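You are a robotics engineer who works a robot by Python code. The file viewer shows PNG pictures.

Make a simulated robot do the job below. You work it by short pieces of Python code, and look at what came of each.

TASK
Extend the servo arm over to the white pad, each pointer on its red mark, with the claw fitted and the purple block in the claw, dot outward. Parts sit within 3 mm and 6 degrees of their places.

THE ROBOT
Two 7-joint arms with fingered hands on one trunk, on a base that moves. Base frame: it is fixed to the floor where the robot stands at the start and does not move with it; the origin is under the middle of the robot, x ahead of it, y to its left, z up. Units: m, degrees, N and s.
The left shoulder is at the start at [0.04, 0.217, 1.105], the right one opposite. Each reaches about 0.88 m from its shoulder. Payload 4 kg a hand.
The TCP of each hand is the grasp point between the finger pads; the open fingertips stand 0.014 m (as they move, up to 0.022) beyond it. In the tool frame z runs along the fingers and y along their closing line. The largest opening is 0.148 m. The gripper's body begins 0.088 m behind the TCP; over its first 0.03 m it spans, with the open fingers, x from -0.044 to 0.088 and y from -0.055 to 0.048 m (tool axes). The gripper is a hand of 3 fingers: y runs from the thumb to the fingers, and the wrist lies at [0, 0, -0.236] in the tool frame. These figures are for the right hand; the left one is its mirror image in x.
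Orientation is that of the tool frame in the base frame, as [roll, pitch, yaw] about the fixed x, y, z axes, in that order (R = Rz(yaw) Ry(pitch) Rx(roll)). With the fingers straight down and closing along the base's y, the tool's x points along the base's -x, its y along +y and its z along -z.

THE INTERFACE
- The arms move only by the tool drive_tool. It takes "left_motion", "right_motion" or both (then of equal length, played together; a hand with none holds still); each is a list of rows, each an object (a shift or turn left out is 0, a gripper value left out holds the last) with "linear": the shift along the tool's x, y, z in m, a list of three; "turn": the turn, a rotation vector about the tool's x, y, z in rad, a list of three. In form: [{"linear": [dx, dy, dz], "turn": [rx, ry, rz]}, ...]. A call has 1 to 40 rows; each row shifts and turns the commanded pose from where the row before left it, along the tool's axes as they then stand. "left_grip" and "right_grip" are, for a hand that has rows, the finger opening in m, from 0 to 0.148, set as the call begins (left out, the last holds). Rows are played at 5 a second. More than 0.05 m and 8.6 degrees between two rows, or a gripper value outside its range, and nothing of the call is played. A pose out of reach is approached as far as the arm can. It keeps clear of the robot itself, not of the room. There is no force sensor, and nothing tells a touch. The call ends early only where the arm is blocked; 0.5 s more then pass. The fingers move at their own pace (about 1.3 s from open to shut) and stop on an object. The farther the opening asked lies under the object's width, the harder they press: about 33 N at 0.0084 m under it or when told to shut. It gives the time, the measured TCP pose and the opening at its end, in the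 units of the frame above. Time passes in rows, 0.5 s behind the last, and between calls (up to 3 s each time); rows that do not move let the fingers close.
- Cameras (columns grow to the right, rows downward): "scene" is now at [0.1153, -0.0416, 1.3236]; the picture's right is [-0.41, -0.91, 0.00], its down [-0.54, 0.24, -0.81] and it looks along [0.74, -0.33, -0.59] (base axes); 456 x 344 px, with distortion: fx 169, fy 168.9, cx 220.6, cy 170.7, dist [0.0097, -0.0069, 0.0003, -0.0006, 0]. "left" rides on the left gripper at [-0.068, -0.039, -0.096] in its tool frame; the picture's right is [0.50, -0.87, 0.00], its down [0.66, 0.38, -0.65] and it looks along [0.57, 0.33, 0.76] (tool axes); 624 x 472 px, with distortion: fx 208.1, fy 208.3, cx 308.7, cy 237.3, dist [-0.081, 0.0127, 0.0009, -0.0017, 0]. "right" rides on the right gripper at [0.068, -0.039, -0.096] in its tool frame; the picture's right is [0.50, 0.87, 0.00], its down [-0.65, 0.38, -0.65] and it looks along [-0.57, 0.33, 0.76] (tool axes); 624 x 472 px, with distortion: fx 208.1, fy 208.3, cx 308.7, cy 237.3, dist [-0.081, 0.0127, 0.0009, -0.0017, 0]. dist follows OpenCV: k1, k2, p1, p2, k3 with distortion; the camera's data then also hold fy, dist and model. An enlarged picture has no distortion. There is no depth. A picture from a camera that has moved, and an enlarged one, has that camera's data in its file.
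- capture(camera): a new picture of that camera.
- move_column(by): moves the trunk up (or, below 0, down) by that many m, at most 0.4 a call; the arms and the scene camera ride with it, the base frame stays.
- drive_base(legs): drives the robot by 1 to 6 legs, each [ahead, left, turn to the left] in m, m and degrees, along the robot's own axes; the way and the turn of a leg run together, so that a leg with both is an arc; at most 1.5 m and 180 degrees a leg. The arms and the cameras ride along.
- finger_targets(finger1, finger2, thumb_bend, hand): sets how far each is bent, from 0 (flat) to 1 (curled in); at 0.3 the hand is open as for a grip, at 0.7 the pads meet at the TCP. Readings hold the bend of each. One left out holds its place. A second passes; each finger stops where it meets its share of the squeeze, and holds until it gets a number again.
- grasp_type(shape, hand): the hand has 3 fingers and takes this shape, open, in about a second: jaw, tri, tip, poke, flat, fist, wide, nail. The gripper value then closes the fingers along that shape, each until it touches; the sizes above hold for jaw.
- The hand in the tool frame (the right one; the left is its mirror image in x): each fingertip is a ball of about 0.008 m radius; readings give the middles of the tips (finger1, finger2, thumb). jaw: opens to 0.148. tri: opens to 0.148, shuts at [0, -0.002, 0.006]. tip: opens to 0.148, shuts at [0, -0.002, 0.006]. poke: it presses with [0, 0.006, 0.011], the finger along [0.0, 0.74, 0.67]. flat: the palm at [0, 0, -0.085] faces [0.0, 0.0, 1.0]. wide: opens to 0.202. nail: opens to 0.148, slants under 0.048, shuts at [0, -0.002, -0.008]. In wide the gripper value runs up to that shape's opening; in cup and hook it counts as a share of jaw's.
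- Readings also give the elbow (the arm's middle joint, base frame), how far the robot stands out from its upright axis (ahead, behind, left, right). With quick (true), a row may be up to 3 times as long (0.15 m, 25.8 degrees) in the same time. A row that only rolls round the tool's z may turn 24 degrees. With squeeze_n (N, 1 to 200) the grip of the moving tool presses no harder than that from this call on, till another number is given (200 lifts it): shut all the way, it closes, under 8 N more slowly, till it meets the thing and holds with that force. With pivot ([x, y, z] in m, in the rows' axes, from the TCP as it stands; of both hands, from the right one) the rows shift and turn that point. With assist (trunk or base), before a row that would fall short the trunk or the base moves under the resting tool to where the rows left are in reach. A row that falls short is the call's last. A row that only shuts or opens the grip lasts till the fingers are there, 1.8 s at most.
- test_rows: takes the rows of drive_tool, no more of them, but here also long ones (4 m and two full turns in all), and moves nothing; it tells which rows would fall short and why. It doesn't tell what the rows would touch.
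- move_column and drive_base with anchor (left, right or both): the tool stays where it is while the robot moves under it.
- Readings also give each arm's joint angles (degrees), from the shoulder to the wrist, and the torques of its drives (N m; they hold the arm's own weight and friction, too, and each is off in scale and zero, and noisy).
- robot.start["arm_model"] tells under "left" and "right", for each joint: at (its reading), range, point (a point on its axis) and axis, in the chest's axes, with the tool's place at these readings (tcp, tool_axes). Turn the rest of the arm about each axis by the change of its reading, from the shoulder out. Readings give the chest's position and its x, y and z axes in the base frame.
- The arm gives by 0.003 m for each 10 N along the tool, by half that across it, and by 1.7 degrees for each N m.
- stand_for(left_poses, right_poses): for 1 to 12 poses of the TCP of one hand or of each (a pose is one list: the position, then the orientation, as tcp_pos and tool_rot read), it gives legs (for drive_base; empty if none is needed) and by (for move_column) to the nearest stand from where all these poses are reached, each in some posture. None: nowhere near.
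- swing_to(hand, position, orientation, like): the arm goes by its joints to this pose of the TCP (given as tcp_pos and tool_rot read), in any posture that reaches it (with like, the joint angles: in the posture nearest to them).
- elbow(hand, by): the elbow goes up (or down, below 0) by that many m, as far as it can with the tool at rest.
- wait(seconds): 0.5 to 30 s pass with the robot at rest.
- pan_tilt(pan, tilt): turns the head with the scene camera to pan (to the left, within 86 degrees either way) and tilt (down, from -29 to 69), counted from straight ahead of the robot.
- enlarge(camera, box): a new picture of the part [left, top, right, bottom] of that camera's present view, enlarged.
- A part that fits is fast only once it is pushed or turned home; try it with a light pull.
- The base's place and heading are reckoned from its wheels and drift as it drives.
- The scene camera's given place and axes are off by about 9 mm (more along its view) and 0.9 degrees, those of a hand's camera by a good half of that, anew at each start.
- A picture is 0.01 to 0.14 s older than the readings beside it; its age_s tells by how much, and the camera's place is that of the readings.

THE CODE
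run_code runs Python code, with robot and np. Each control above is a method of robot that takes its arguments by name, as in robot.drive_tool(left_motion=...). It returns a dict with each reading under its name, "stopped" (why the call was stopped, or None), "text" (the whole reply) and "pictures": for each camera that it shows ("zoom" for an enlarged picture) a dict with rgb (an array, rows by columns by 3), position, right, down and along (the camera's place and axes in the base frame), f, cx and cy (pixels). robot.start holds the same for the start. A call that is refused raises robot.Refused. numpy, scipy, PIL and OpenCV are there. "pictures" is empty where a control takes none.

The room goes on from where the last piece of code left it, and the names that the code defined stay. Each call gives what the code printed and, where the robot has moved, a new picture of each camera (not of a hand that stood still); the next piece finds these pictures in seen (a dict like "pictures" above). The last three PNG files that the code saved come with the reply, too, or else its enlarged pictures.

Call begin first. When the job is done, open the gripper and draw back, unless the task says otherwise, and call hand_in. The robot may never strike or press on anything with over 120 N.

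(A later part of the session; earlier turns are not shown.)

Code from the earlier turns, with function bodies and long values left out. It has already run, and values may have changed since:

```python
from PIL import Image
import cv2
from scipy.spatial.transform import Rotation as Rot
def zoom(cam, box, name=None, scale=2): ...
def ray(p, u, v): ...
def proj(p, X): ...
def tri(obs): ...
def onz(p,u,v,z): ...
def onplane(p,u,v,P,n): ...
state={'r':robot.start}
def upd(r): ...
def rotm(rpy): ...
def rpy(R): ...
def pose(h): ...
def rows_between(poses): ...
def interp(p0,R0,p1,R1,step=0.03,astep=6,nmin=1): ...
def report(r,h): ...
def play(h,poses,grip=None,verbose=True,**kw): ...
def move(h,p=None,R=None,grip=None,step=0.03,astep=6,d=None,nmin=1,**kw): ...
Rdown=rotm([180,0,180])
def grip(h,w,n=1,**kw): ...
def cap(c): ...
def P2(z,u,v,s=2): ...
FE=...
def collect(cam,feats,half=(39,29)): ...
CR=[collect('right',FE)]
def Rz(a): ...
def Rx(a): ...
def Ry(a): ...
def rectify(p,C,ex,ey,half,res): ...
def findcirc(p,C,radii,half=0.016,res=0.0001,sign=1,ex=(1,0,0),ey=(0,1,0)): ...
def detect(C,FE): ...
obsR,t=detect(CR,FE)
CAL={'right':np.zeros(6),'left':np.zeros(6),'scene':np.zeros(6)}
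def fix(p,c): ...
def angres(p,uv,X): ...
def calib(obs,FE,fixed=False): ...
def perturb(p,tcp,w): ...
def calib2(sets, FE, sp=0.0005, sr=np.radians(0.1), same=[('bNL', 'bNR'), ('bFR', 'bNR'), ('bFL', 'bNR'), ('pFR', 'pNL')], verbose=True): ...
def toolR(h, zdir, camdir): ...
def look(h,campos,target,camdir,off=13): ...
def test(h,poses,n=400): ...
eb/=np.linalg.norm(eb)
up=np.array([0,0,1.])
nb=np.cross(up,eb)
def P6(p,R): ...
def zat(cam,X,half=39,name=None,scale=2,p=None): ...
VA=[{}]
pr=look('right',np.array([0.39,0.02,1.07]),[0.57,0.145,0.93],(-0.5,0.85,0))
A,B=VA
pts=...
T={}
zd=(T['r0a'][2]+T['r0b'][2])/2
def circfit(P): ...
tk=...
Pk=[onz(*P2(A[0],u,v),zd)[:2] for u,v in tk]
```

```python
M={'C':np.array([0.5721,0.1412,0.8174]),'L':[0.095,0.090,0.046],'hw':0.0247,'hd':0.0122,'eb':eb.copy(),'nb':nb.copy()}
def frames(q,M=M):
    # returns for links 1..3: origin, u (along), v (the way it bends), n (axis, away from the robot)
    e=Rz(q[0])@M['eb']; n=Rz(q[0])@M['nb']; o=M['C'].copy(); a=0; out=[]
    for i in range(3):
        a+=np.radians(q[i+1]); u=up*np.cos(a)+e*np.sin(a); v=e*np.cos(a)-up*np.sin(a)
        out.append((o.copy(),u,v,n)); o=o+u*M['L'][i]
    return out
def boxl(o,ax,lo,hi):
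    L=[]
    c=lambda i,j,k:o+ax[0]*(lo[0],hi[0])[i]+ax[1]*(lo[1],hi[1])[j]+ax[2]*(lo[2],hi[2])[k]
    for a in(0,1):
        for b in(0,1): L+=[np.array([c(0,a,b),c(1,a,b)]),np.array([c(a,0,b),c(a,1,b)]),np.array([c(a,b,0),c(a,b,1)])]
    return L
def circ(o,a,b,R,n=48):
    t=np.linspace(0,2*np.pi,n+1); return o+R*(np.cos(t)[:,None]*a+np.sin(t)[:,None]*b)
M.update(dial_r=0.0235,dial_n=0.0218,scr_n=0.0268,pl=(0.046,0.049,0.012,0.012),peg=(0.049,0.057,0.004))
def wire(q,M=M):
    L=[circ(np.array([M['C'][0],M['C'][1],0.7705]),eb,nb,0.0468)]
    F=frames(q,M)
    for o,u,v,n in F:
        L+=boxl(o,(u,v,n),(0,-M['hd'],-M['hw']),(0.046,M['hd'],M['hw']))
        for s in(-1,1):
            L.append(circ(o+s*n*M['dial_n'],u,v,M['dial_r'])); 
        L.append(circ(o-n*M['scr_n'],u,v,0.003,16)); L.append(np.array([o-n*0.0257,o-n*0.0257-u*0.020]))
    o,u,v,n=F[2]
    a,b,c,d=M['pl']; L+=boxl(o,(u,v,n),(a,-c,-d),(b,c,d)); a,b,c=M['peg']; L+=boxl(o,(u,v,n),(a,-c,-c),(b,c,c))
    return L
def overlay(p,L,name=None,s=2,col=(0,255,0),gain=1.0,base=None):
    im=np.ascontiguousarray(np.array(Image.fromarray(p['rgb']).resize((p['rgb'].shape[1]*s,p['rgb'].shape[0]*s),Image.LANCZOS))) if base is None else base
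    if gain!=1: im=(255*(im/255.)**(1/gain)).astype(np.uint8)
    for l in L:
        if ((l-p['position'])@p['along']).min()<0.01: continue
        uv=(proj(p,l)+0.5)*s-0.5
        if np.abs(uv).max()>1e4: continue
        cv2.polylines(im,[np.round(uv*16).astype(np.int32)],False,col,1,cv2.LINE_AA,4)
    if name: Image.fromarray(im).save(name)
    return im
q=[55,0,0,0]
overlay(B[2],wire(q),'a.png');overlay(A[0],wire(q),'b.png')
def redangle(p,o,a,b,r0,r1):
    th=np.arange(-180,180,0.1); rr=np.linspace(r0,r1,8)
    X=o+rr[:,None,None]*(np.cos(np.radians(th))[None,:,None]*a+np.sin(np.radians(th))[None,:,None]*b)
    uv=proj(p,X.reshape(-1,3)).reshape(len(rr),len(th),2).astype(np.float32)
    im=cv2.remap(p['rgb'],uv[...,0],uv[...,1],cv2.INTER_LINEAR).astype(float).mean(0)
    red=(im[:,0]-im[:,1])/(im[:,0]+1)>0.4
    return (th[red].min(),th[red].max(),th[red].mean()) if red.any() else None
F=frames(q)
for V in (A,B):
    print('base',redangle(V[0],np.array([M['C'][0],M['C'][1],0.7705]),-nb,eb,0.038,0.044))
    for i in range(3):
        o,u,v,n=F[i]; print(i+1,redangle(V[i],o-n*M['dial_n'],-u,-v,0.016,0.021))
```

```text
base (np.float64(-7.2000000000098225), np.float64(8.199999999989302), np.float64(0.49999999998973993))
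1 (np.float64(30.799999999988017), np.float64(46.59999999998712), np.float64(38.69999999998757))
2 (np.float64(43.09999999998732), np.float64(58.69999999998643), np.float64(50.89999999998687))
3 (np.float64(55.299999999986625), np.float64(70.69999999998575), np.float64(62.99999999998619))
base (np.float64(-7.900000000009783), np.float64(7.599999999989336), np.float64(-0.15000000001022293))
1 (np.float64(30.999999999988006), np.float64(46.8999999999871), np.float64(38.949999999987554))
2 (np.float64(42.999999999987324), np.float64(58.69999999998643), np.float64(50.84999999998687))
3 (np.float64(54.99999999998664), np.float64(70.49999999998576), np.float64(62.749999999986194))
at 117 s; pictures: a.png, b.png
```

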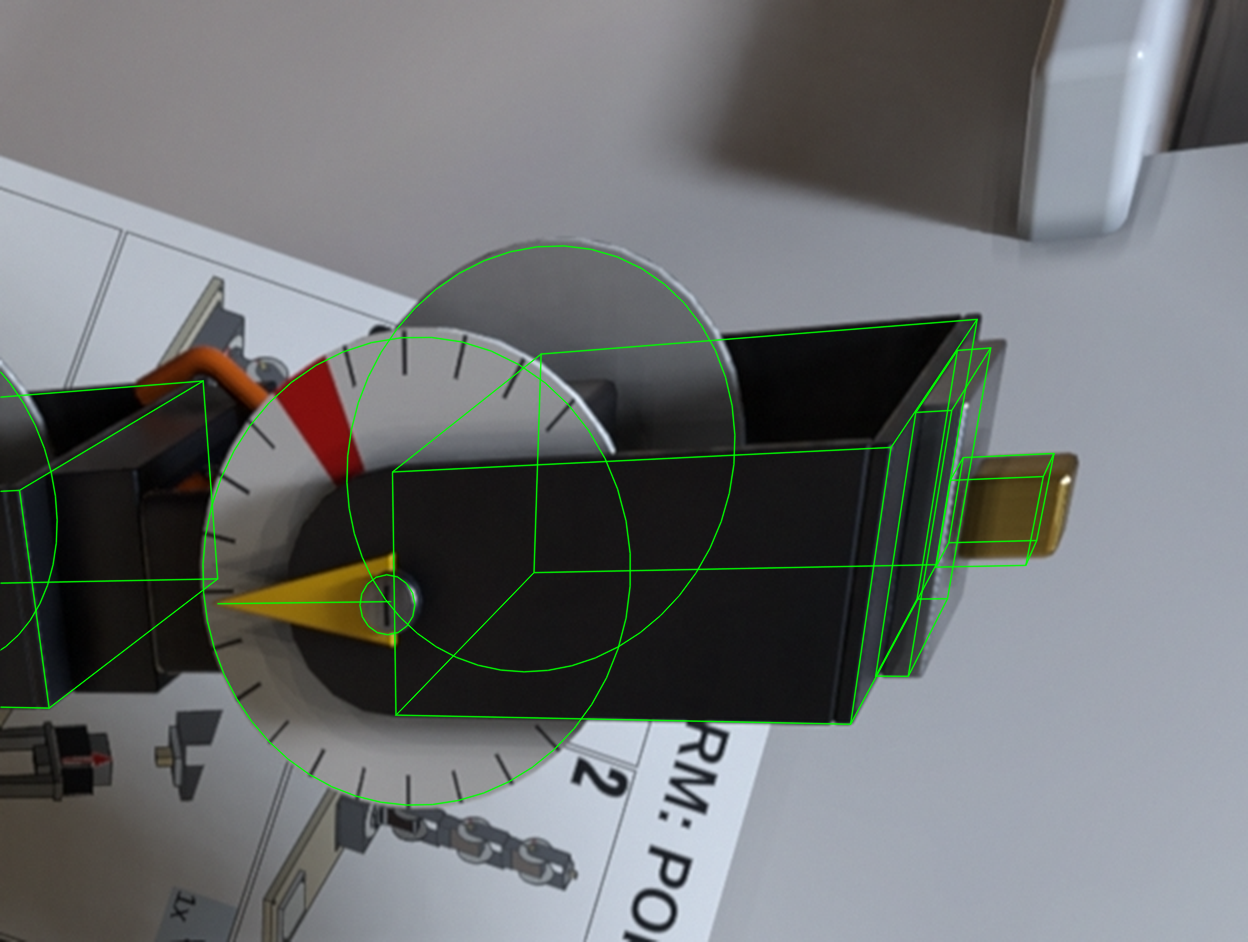

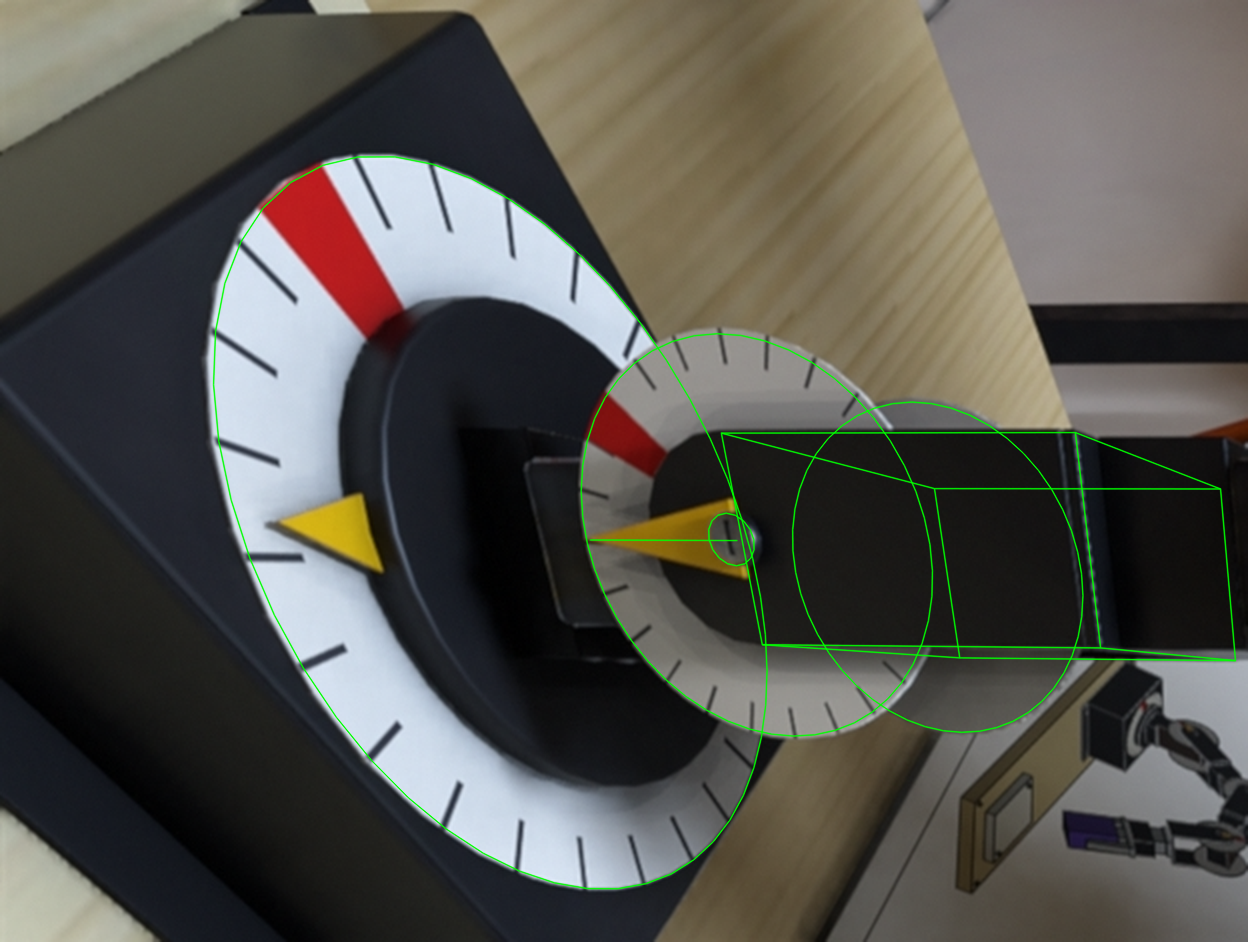

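```python
M.update(dial_r=0.024,pl=(0.046,0.050,0.0125,0.0125),peg=(0.050,0.059,0.004),hd=0.0124,hw=0.025)
QT=[0,39,51,63]
p0,R0=pose('right')
r=move('right',p0-R0[:,2]*0.08)
r=move('right',[0.47,-0.16,0.98],toolR('right',[0.1,1,-0.1],[-1,0,0]))
ims=[]
def snap(lbl):
    r=state['r']; print(lbl,r['right_width'],r['right_bend'],r['right_fingertips'])
    z=zat('scene',pose('right')[0]-pose('right')[1][:,2]*0.05,45); ims.append(z['rgb'])
for shape in ['flat','poke','wide']:
    upd(robot.grasp_type(shape=shape,hand='right')); upd(robot.wait(seconds=1)); snap(shape)
upd(robot.grasp_type(shape='jaw',hand='right')); upd(robot.wait(seconds=1)); snap('jaw')
for b in [(0,0,0),(0.15,0.15,0.15),(0.68,0.68,0.42),(0.8,0.8,0.3),(0.3,0.3,0.9)]:
    upd(robot.finger_targets(finger1=b[0],finger2=b[1],thumb_bend=b[2],hand='right')); upd(robot.wait(seconds=1)); snap(b)
h=min(i.shape[0] for i in ims); ims=[i[:h] for i in ims]
Image.fromarray(np.vstack([np.hstack(ims[i:i+3]) for i in (0,3,6)])).save('a.png')
upd(robot.grasp_type(shape='jaw',hand='right'));
```

```text
right t 118.0 stopped None pos [0.4525, -0.0262, 1.0497] rot [128.5, -33.6, 116.4] w 0.0
right t 120.3 stopped None pos [0.4686, -0.1585, 0.9777] rot [96.5, -29.3, 171.0] w 0.0
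flat 0.0002 [0.6, 0.61, 0.78] [[0.0133, 0.0129, 0.0157], [-0.0152, 0.0088, 0.0146], [0.0004, 0.0344, -0.0108]]
poke 0.0002 [0.78, 0.78, 0.9] [[0.0174, 0.0088, -0.0323], [-0.0174, 0.01, -0.0329], [0.0002, -0.0005, 0.0064]]
wide 0.2019 [0.05, 0.04, 0.0] [[0.0952, 0.0553, -0.0119], [-0.0951, 0.0553, -0.0122], [-0.0003, -0.1092, -0.0136]]
jaw 0.1472 [0.29, 0.3, 0.29] [[0.0723, 0.0409, 0.0067], [-0.0703, 0.0403, 0.0068], [0.0001, -0.082, 0.0055]]
(0, 0, 0) 0.1778 [0.04, 0.02, 0.0] [[0.0961, 0.0548, -0.0133], [-0.097, 0.0558, -0.0145], [-0.0002, -0.1117, -0.0141]]
(0.15, 0.15, 0.15) 0.1563 [0.15, 0.15, 0.05] [[0.0855, 0.0488, -0.0028], [-0.0864, 0.0489, -0.0028], [0.0007, -0.0988, -0.0043]]
(0.68, 0.68, 0.42) 0.051 [0.68, 0.68, 0.44] [[0.0098, 0.0061, 0.0063], [-0.0101, 0.0063, 0.0061], [-0.0003, -0.0592, 0.0061]]
(0.8, 0.8, 0.3) 0.0674 [0.74, 0.73, 0.31] [[0.0052, -0.0028, -0.0023], [-0.0066, -0.002, -0.0001], [0.0003, -0.0851, 0.005]]
(0.3, 0.3, 0.9) 0.0649 [0.3, 0.3, 0.92] [[0.0696, 0.0406, 0.0061], [-0.071, 0.0417, 0.0062], [0.0003, 0.0215, -0.0261]]
at 140 s; pictures: scene, right, a.png
```

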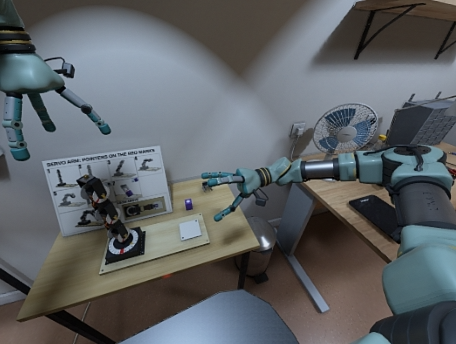

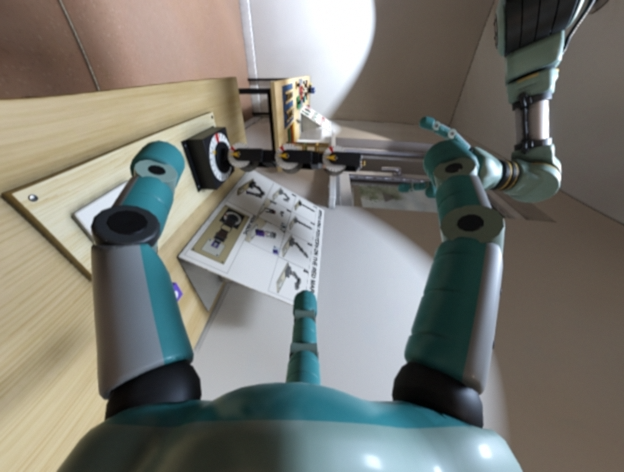

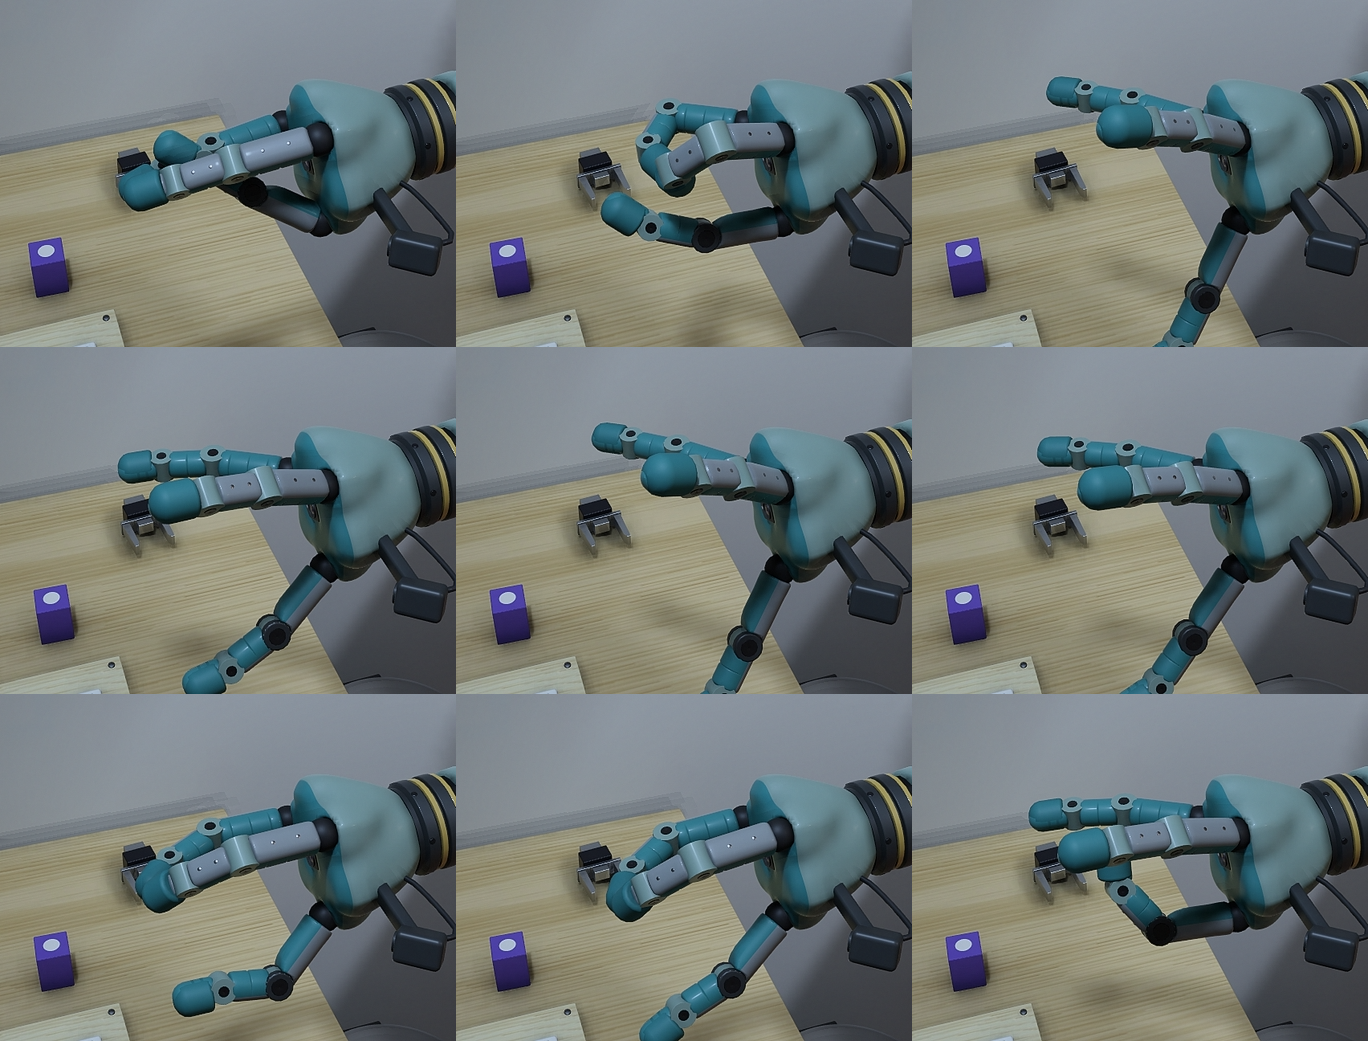

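```python
def Ryz(y,z):
    z=np.array(z,float);z/=np.linalg.norm(z);y=np.array(y,float);y-=z*(y@z);y/=np.linalg.norm(y)
    return np.stack([np.cross(y,z),y,z],1)
def bend(r): return float(0.3+(0.082-r)/0.185)
def ft(h,r1,r2,rt):
    r=upd(robot.finger_targets(finger1=bend(r1),finger2=bend(r2),thumb_bend=bend(rt),hand=h)); print(h,r[h+'_bend'],r[h+'_fingertips']); return r
r=move('right',[0.47,-0.22,0.98])
CL=[collect('left',FE)]
q=[55,0,0,0]
def topgrasp(q,h=0.034):
    o,u,v,n=frames(q)[2]; R=Ryz(-n,-u); return o+u*h-R@np.array([0,-0.0285,0.006]),R
pg,Rg=topgrasp(q)
for a in (50,100):
    r=move('left',[0.56,0.14,1.16],Rz(a)@Rdown); CL.append(collect('left',FE))
r=move('left',pg+[0,0,0.07],Rg); CL.append(collect('left',FE))
ft('left',0.022,0.022,0.080)
test('left',[topgrasp([a,0,0,0]) for a in (55,40,20,0)])
print(state['r']['left_joint angles'])
```

```text
right t 141.2 stopped None pos [0.468, -0.2207, 0.9811] rot [96.6, -29.3, 170.9] w 0.1476
left t 143.5 stopped None pos [0.5598, 0.1396, 1.1615] rot [-179.9, 0.2, -129.9] w 0.1478
left t 145.9 stopped None pos [0.5601, 0.1405, 1.1591] rot [179.9, -0.1, -79.8] w 0.1478
left t 148.5 stopped None pos [0.5539, 0.119, 1.1119] rot [-179.8, 0.1, -41.3] w 0.1478
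left [0.62, 0.62, 0.33] [[-0.0201, 0.011, 0.0061], [0.0195, 0.0114, 0.0061], [-0.0002, -0.0825, 0.0058]]
every row is in reach
[117.1, 18.9, -93.0, 67.0, -117.4, 132.9, 50.1]
at 150 s; pictures: scene, right, left, 254_zoom.png, 255_zoom.png, 256_zoom.png
```

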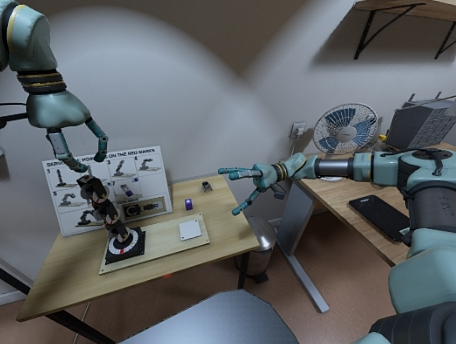

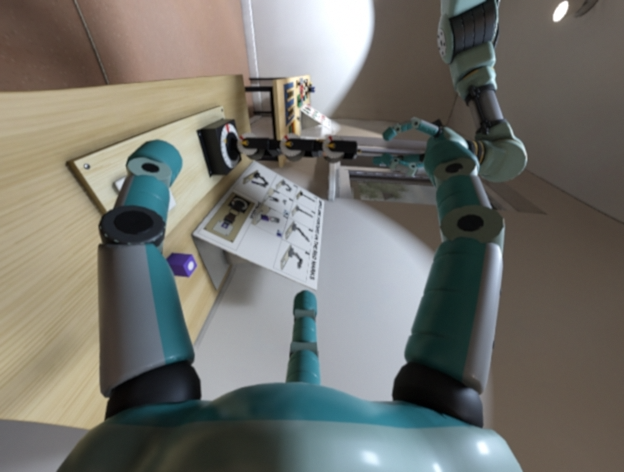

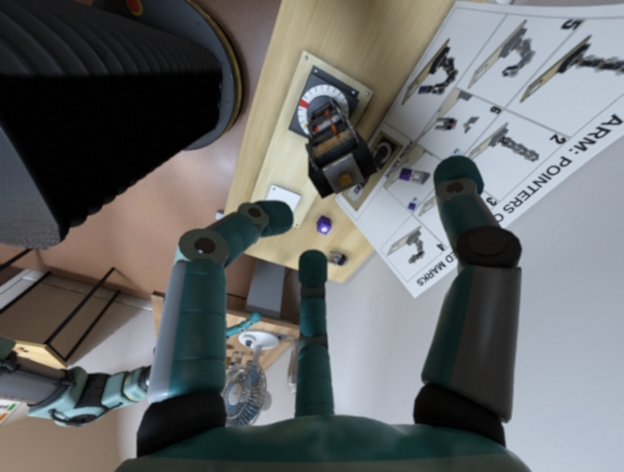

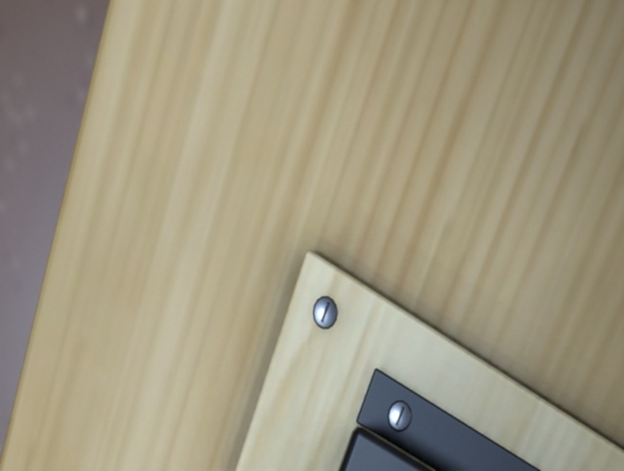

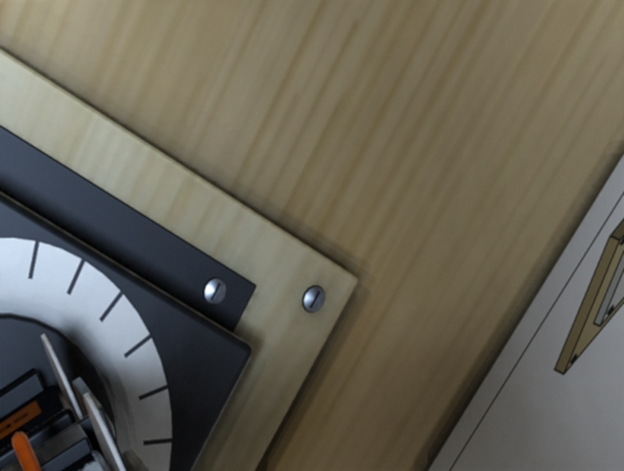

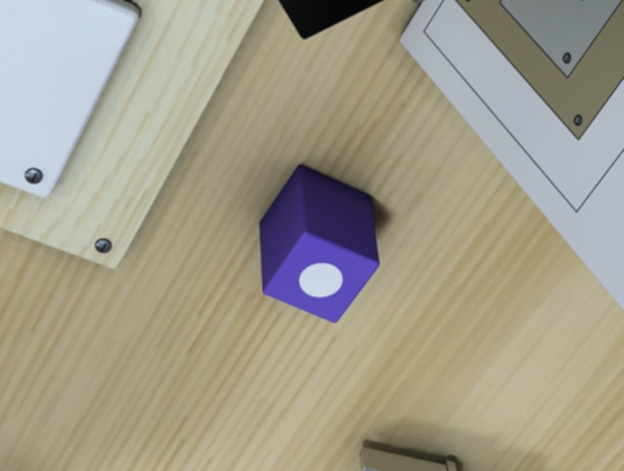

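```python
obsL,t=detect(CL,FE)
CS=[collect('scene',FE,half=(28,21))]
def detect2(C,FE,cn):
    C2=[{'z':{k:fix(z,cn) for k,z in c['z'].items()}} for c in C]
    obs,t=detect(C2,FE); return [(vi,k,C[vi]['z'][k],uv) for vi,k,z,uv in obs],t
obsS,t2=detect(CS,FE)
Image.fromarray(np.vstack([t,t2])).save('a.png')
cc,F2=calib2([('right',CR,obsR),('left',CL,obsL)],FE)
for k,v in F2.items(): print(k,v, v-FE[k])
CAL['left']=cc['left']
```

```text
rms mm 0.08047791417143349
left [-3.061  -5.6363 -1.572 ] [ 0.5961  0.1235 -0.2083] sd [0.9966 1.1611 1.0053] [0.1122 0.1092 0.1061]
right [ 3.2762  2.0661 -1.2806] [0.4415 0.0873 0.047 ] sd [0.3944 0.6997 0.5642] [0.0758 0.0867 0.0837]
[[ 0.    0.65  0.18  0.03 -0.03  0.03]
 [ 0.34  0.22  0.51  0.   -0.04 -0.02]
 [ 0.18 -0.73 -0.56 -0.05  0.    0.01]
 [ 0.16 -0.02 -0.41 -0.02  0.   -0.03]
 [-0.36  0.73  0.61  0.04  0.    0.  ]
 [-0.2  -0.21 -0.67 -0.02  0.06 -0.02]
 [ 0.43  0.36  0.23  0.04 -0.02  0.02]
 [-0.49 -0.97  0.12 -0.06  0.01  0.01]
 [ 0.03 -0.15 -0.02 -0.05  0.   -0.01]
 [-0.16  0.05 -0.01  0.04  0.02  0.01]
 [ 0.05  0.19  0.2   0.01  0.01  0.03]
 [ 0.03 -0.12 -0.19 -0.01 -0.02 -0.02]]
bFL [0.6436 0.1986 0.7339] [ 0.0002 -0.0006  0.0002]
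bFR [ 0.6066 -0.1496  0.7338] [-0.     -0.0001  0.0001]
bNL [0.5129 0.2125 0.734 ] [ 0.0002 -0.0015  0.0003]
bNR [ 0.476  -0.1358  0.7339] [ 0.     -0.0001  0.0002]
dot [ 0.6758 -0.1178  0.7633] [-0.     -0.0001  0.0001]
pFR [ 0.5744 -0.1232  0.7417] [ 0.0001 -0.     -0.    ]
pNL [ 0.5196 -0.0553  0.7417] [ 0.0001 -0.0001  0.    ]
at 150 s; pictures: a.png
```

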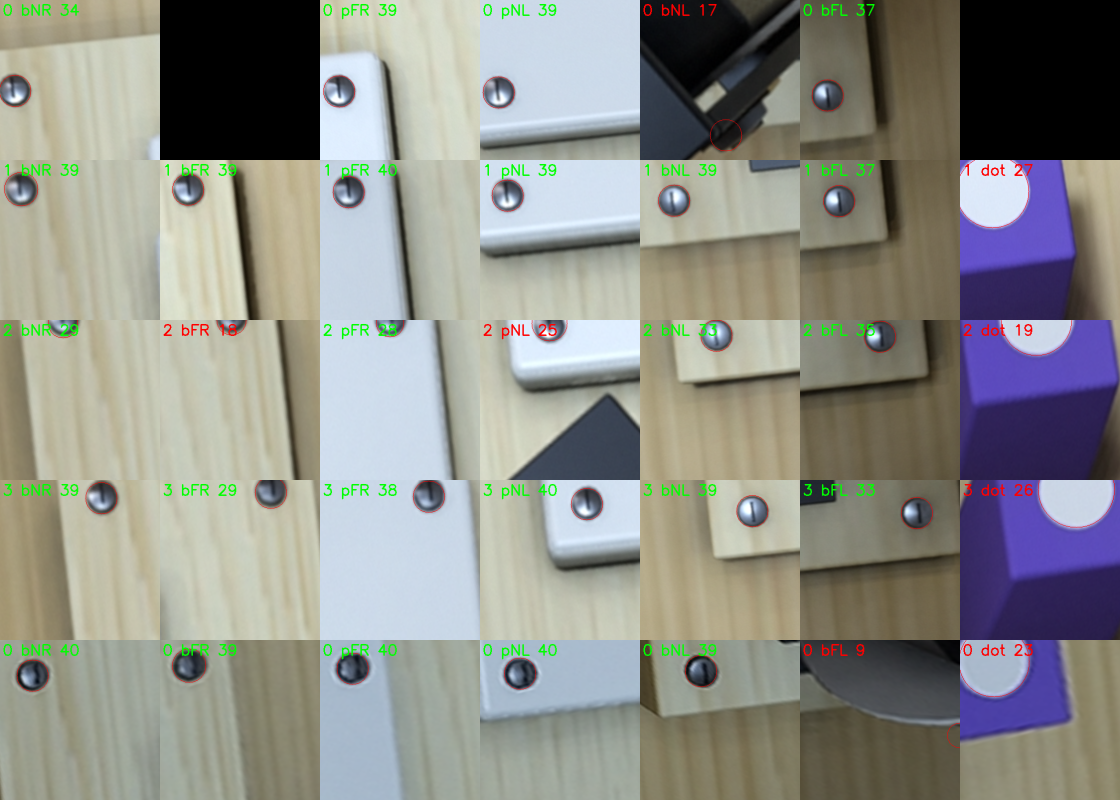

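```python
obsL,t=detect2(CL,FE,'left')
cc,F2=calib2([('right',CR,obsR),('left',CL,obsL)],FE,verbose=False); print(cc)
CAL.update(cc); FE.update(F2)
c,_=calib([o for o in obsS],FE,fixed=True); print(c); 
Z=[]
for i,X in enumerate([T['scr1'],T['scr2'],T['scr3']]):
    u,v=proj(fix(cap('scene'),'scene'),X)[0]
    Z.append(zoom('scene',[u-28,v-21,u+28,v+21],'abc'[i]+'.png',2))
for k,o in pts.items():
    # re-triangulate with the refreshed calibration
    pass
```

```text
{'left': array([-0.0032, -0.0055, -0.0013,  0.0111,  0.0023, -0.0037]), 'right': array([ 0.0033,  0.0021, -0.0013,  0.0076,  0.0014,  0.001 ])}
0 bNR [0.06 0.01 0.03]; 0 bFR [ 0.01 -0.    0.01]; 0 pFR [ 0.   -0.01  0.  ]; 0 pNL [-0.08 -0.   -0.06]; 0 bNL [0.01 0.01 0.01]; 
rms 0.05558349310105783
[-0.0036  0.003   0.0051  0.0083 -0.0158 -0.0058]
at 150 s; pictures: a.png, b.png, c.png
```

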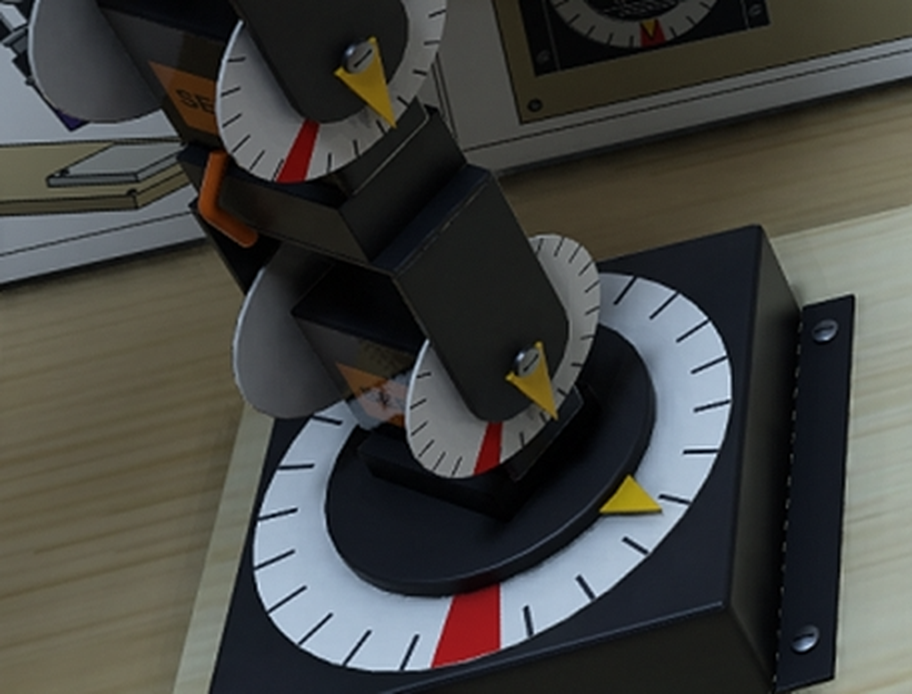

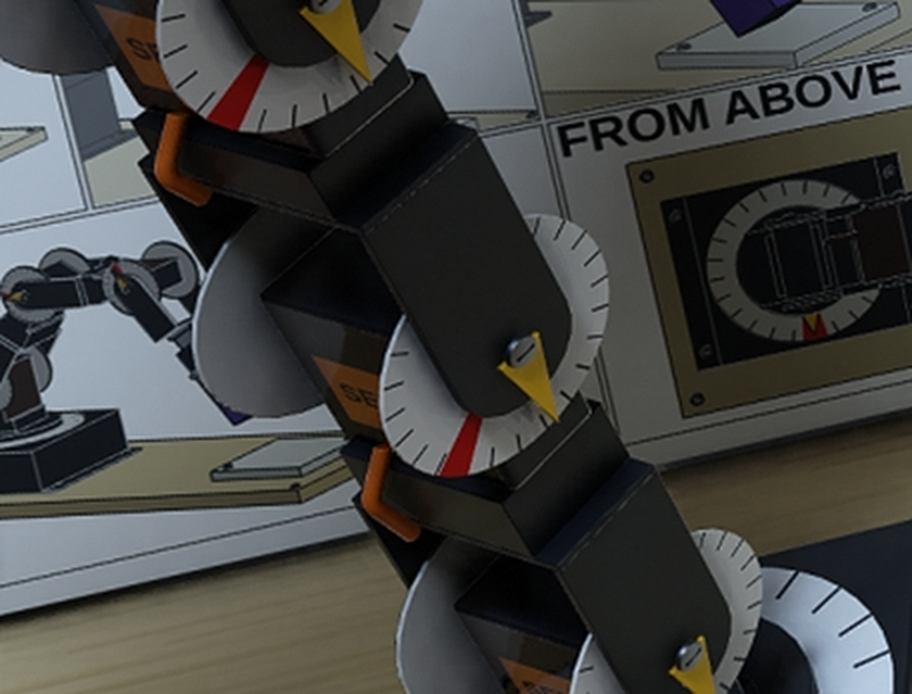

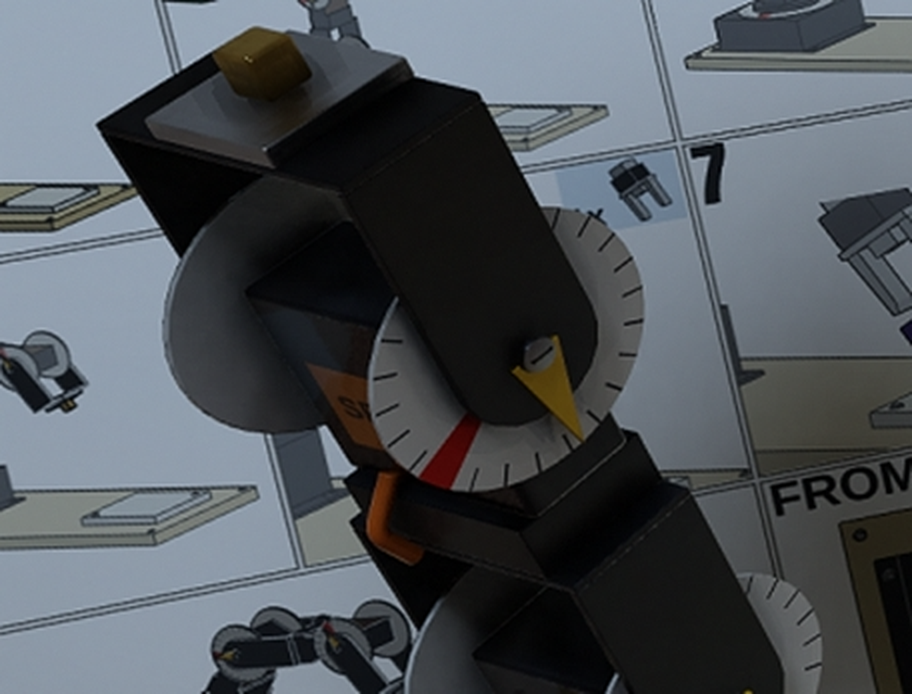

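```python
old=np.r_[np.array([3.0715,1.858,-1.3226])/1000,np.radians([0.3961,0.1466,0.0603])]
def unfix(p,c):
    R2=np.stack([p['right'],p['down'],p['along']],1); Rc=R2@Rot.from_rotvec(c[3:]).as_matrix().T
    q=dict(p); q['position']=p['position']-Rc@c[:3]; q['right'],q['down'],q['along']=Rc.T; return q
for k,o in pts.items():
    X,e=tri([P2(fix(unfix(a[0],old),'right'),a[1],a[2]) for a in o]); T[k]=X; print(k,X,e)
Bz=fix(unfix(B[0],old),'right'); Az=fix(unfix(A[0],old),'right'); zd=(T['r0a'][2]+T['r0b'][2])/2
print(circfit([onz(*P2(Az,u,v),zd)[:2] for u,v in tk]))
tkB=[(716,289),(659,241),(597,209),(531,197),(467,209),(414,248),(349,382),(349,465),(369,551),(407,631),(456,698),(514,750),(577,780),(635,792),(690,786),(738,761)]
print(circfit([onz(*P2(Bz,u,v),zd)[:2] for u,v in tkB]))
FX=dict(FE); FX.update({k:T[k] for k in T})
ob=list(obsS)+[(0,k,z,P2(z,u,v)[1:]) for k,z,u,v in [('tip1',Z[0],557,419),('tip2',Z[1],557,423),('tip3',Z[2],582,440),('tip0',Z[0],662,512),('top_a',Z[2],343,192),('top_b',Z[2],478,93)]]
c,_=calib(ob,FX,fixed=True); print(c); CAL['scene']=c
eb=FE['bNR']-FE['bNL']+FE['bFR']-FE['bFL']; eb[2]=0; eb/=np.linalg.norm(eb); nb=np.cross(up,eb); print(eb)
M['eb'],M['nb']=eb,nb
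ctr=(FE['bNR']+FE['bNL']+FE['bFR']+FE['bFL'])/4; print('centre line',(M['C']-ctr)@nb,(M['C']-ctr)@eb)
z=zat('left',[0.572,0.141,1.04],50); overlay(z,wire([55,0,0,0]),'a.png',gain=1.5)
```

```text
scr1 [0.5546 0.1212 0.8172] [0.0001, 0.0001]
scr2 [0.5544 0.1212 0.9124] [0.0, 0.0]
scr3 [0.5539 0.1207 1.0026] [0.0001, 0.0001]
tip0 [0.5444 0.1089 0.7713] [0.0003, 0.0003]
tip1 [0.5551 0.1215 0.7974] [0.0002, 0.0002]
tip2 [0.5549 0.1215 0.8924] [0.0, 0.0]
tip3 [0.5551 0.1217 0.9823] [0.0, 0.0]
r0a [0.5266 0.1525 0.7702] [0.0002, 0.0002]
r0b [0.5252 0.1396 0.7704] [0.0002, 0.0002]
r1a [0.5445 0.1357 0.8016] [0.0002, 0.0002]
r1b [0.5488 0.1322 0.7972] [0.0002, 0.0002]
r2a [0.5423 0.1379 0.9002] [0.0002, 0.0002]
r2b [0.5453 0.135  0.8952] [0.0001, 0.0001]
r3a [0.5408 0.1395 0.9944] [0.0002, 0.0002]
r3b [0.543  0.1373 0.9887] [0.0, 0.0]
top_a [0.5463 0.1304 1.0483] [0.0, 0.0]
top_b [0.5648 0.1145 1.0486] [0.0, 0.0]
l2_a [0.547  0.1313 0.9582] [0.0002, 0.0002]
l2_b [0.5651 0.1146 0.9584] [0.0001, 0.0001]
boxNR [0.5198 0.0981 0.7687] [0.0006, 0.0006]
boxNL [0.5282 0.1947 0.7682] [0.0001, 0.0001]
(array([0.5717, 0.1409]), np.float64(0.04671151612840837))
(array([0.5723, 0.1414]), np.float64(0.046867661970051995))
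0 bNR [-0.04 -0.12 -0.  ]; 0 bFR [ 0.05  0.27 -0.01]; 0 pFR [-0.07  0.03 -0.06]; 0 pNL [-0.23 -0.39 -0.14]; 0 bNL [-0.03 -0.54 -0.24]; 0 tip1 [0.06 0.32 0.14]; 0 tip2 [ 0.08 -0.16  0.02]; 0 tip3 [-0.29 -0.02 -0.38]; 0 tip0 [0.36 0.53 0.41]; 0 top_a [0.16 0.03 0.26]; 0 top_b [-0.01  0.04  0.  ]; 
rms 0.39748324580932864
[-0.0094 -0.001   0.0029  0.0042 -0.0083 -0.0097]
[-0.1053 -0.9944  0.    ]
centre line 0.0006935257342839396 -0.11041328469195928
at 150 s; pictures: a.png
```

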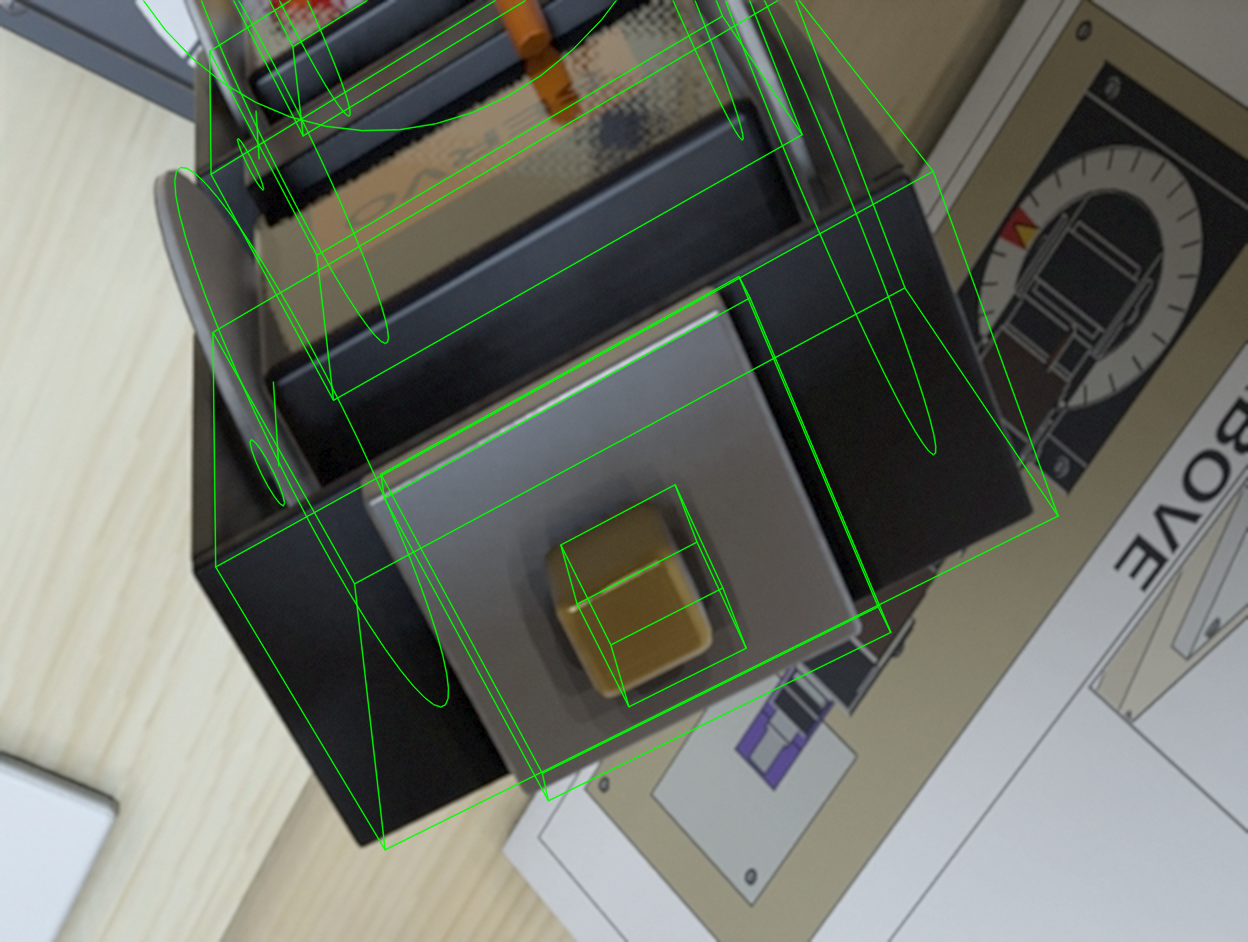

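```python
M['C']=M['C']-0.0005*nb
def err(h,p,R):
    p0,R0=pose(h); return np.round((p0-p)*1000,1),np.round(np.degrees(Rot.from_matrix(R0@R.T).as_rotvec()),1)
def goto(h,p,R,tol=0.0008,n=2,**kw):
    r=move(h,p,R,verbose=False,**kw)
    for i in range(n):
        if r['stopped']: break
        e=err(h,p,R)
        if np.linalg.norm(e[0])<tol*1000 and np.linalg.norm(e[1])<0.4: break
        r=move(h,p,R,verbose=False)
    print(h,'t',r['time_s'],'stopped',r['stopped'],'err',*err(h,p,R)); return r
pg,Rg=topgrasp([55,0,0,0])
goto('left',pg+[0,0,0.03],Rg,step=0.015)
goto('left',pg,Rg,step=0.008)
z=zat('scene',[0.572,0.141,1.03],35); overlay(z,wire([55,0,0,0]),'a.png',gain=1.5)
z=zat('right',[0.572,0.141,1.03],39); overlay(z,wire([55,0,0,0]),'b.png',gain=1.5)
print(state['r']['left_fingertips'])
```

```text
left t 151.8 stopped None err [ 0.1  0.3 -0.5] [-0.2  0.3 -0.3]
left t 154.1 stopped None err [ 0.7 -0.3  0.9] [ 0.1 -0.2  0.3]
[[-0.0201, 0.011, 0.0061], [0.0195, 0.0114, 0.0061], [0.0008, -0.0826, 0.0053]]
at 154 s; pictures: scene, left, a.png, b.png
```

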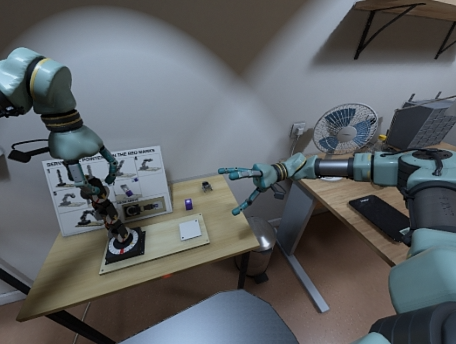

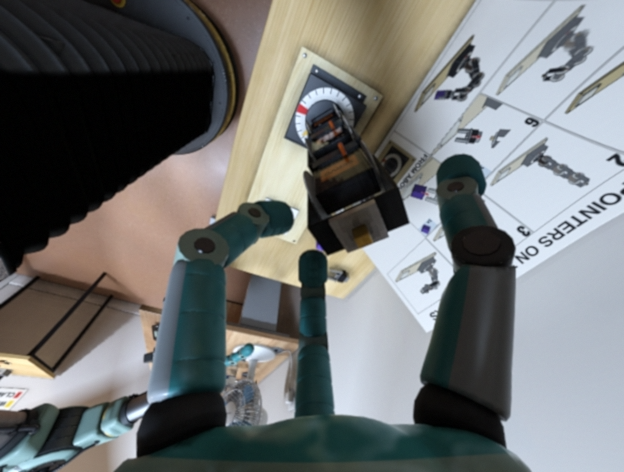

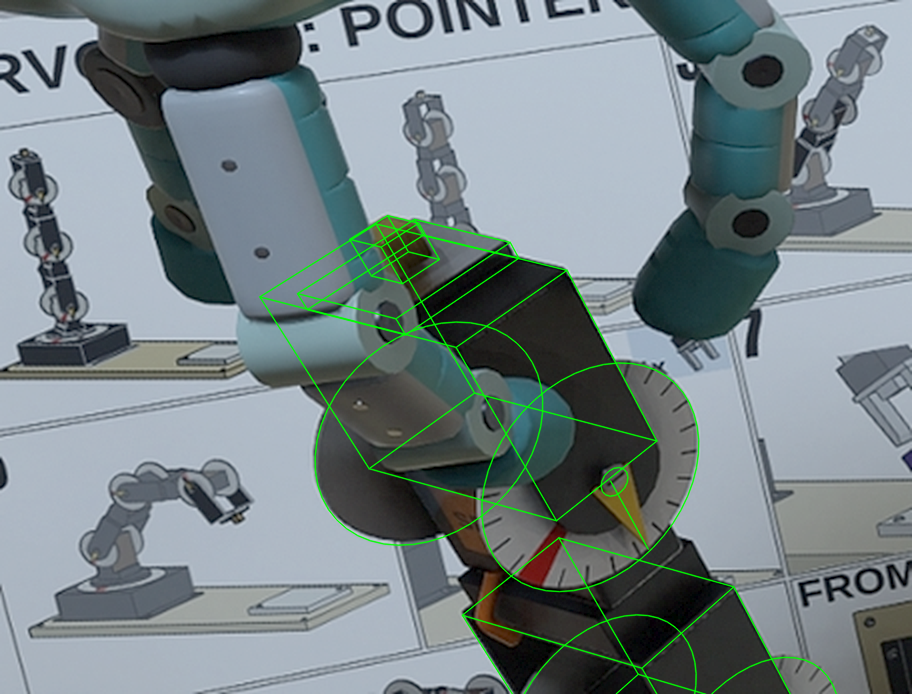

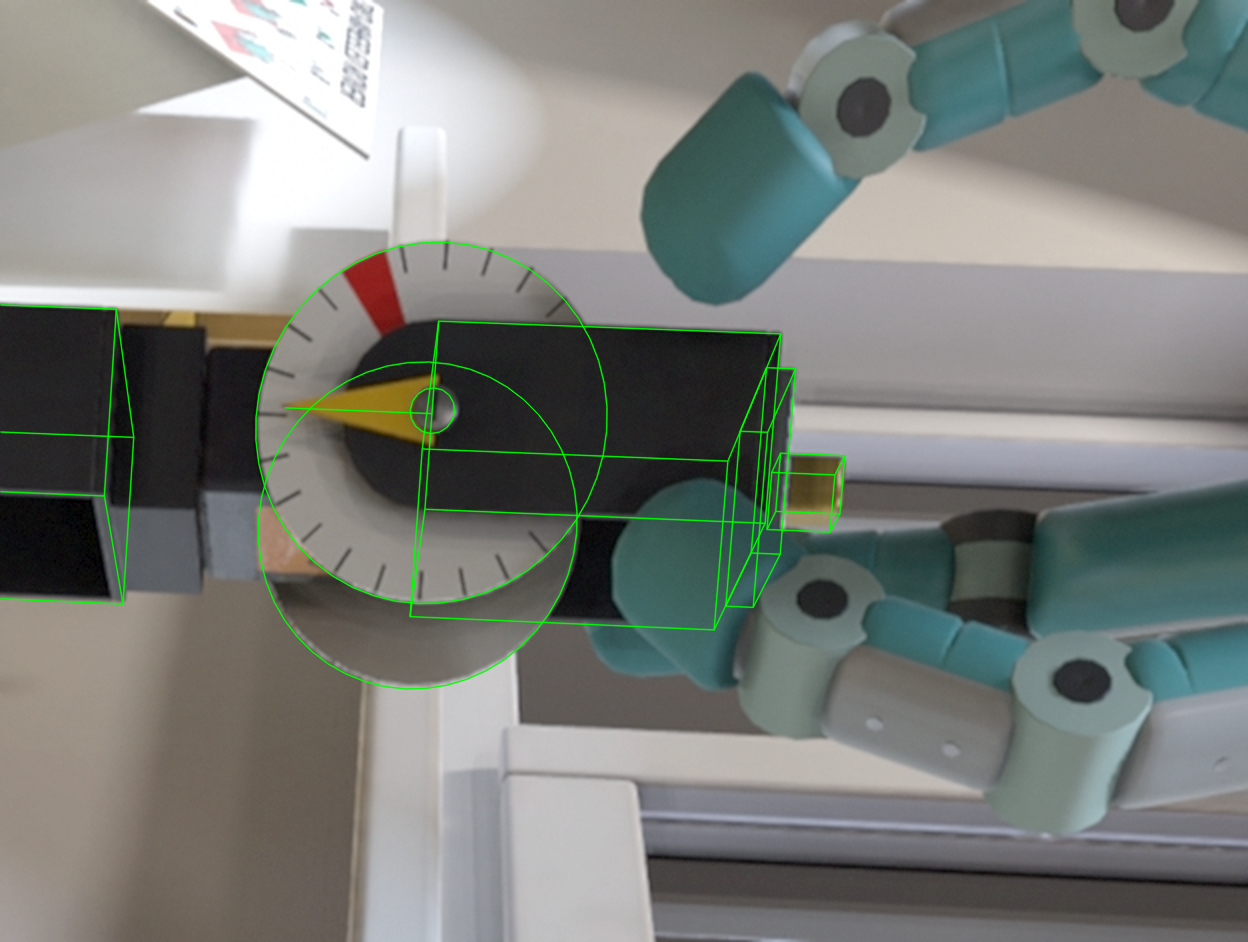

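```python
ft('left',0.011,0.011,0.066)
print(err('left',pg,Rg))
ft('left',0.005,0.005,0.055)
print(err('left',pg,Rg))
z=zat('left',[0.572,0.141,1.035],90,'a.png')
z=zat('right',[0.572,0.141,1.03],39); overlay(z,wire([55,0,0,0]),'b.png',gain=1.5)
```

```text
left [0.68, 0.68, 0.41] [[-0.0099, 0.0055, 0.0061], [0.01, 0.0063, 0.0065], [-0.0005, -0.0668, 0.006]]
(array([ 0.3, -0.3,  0.8]), array([ 0.2, -0.3,  0.2]))
left [0.7, 0.7, 0.45] [[-0.005, 0.0045, 0.0063], [0.0053, 0.0034, 0.0052], [-0.0007, -0.0577, 0.0044]]
(array([2.3, 1.2, 0.2]), array([ 0.1, -0.1,  0. ]))
at 156 s; pictures: scene, left, a.png, b.png
```

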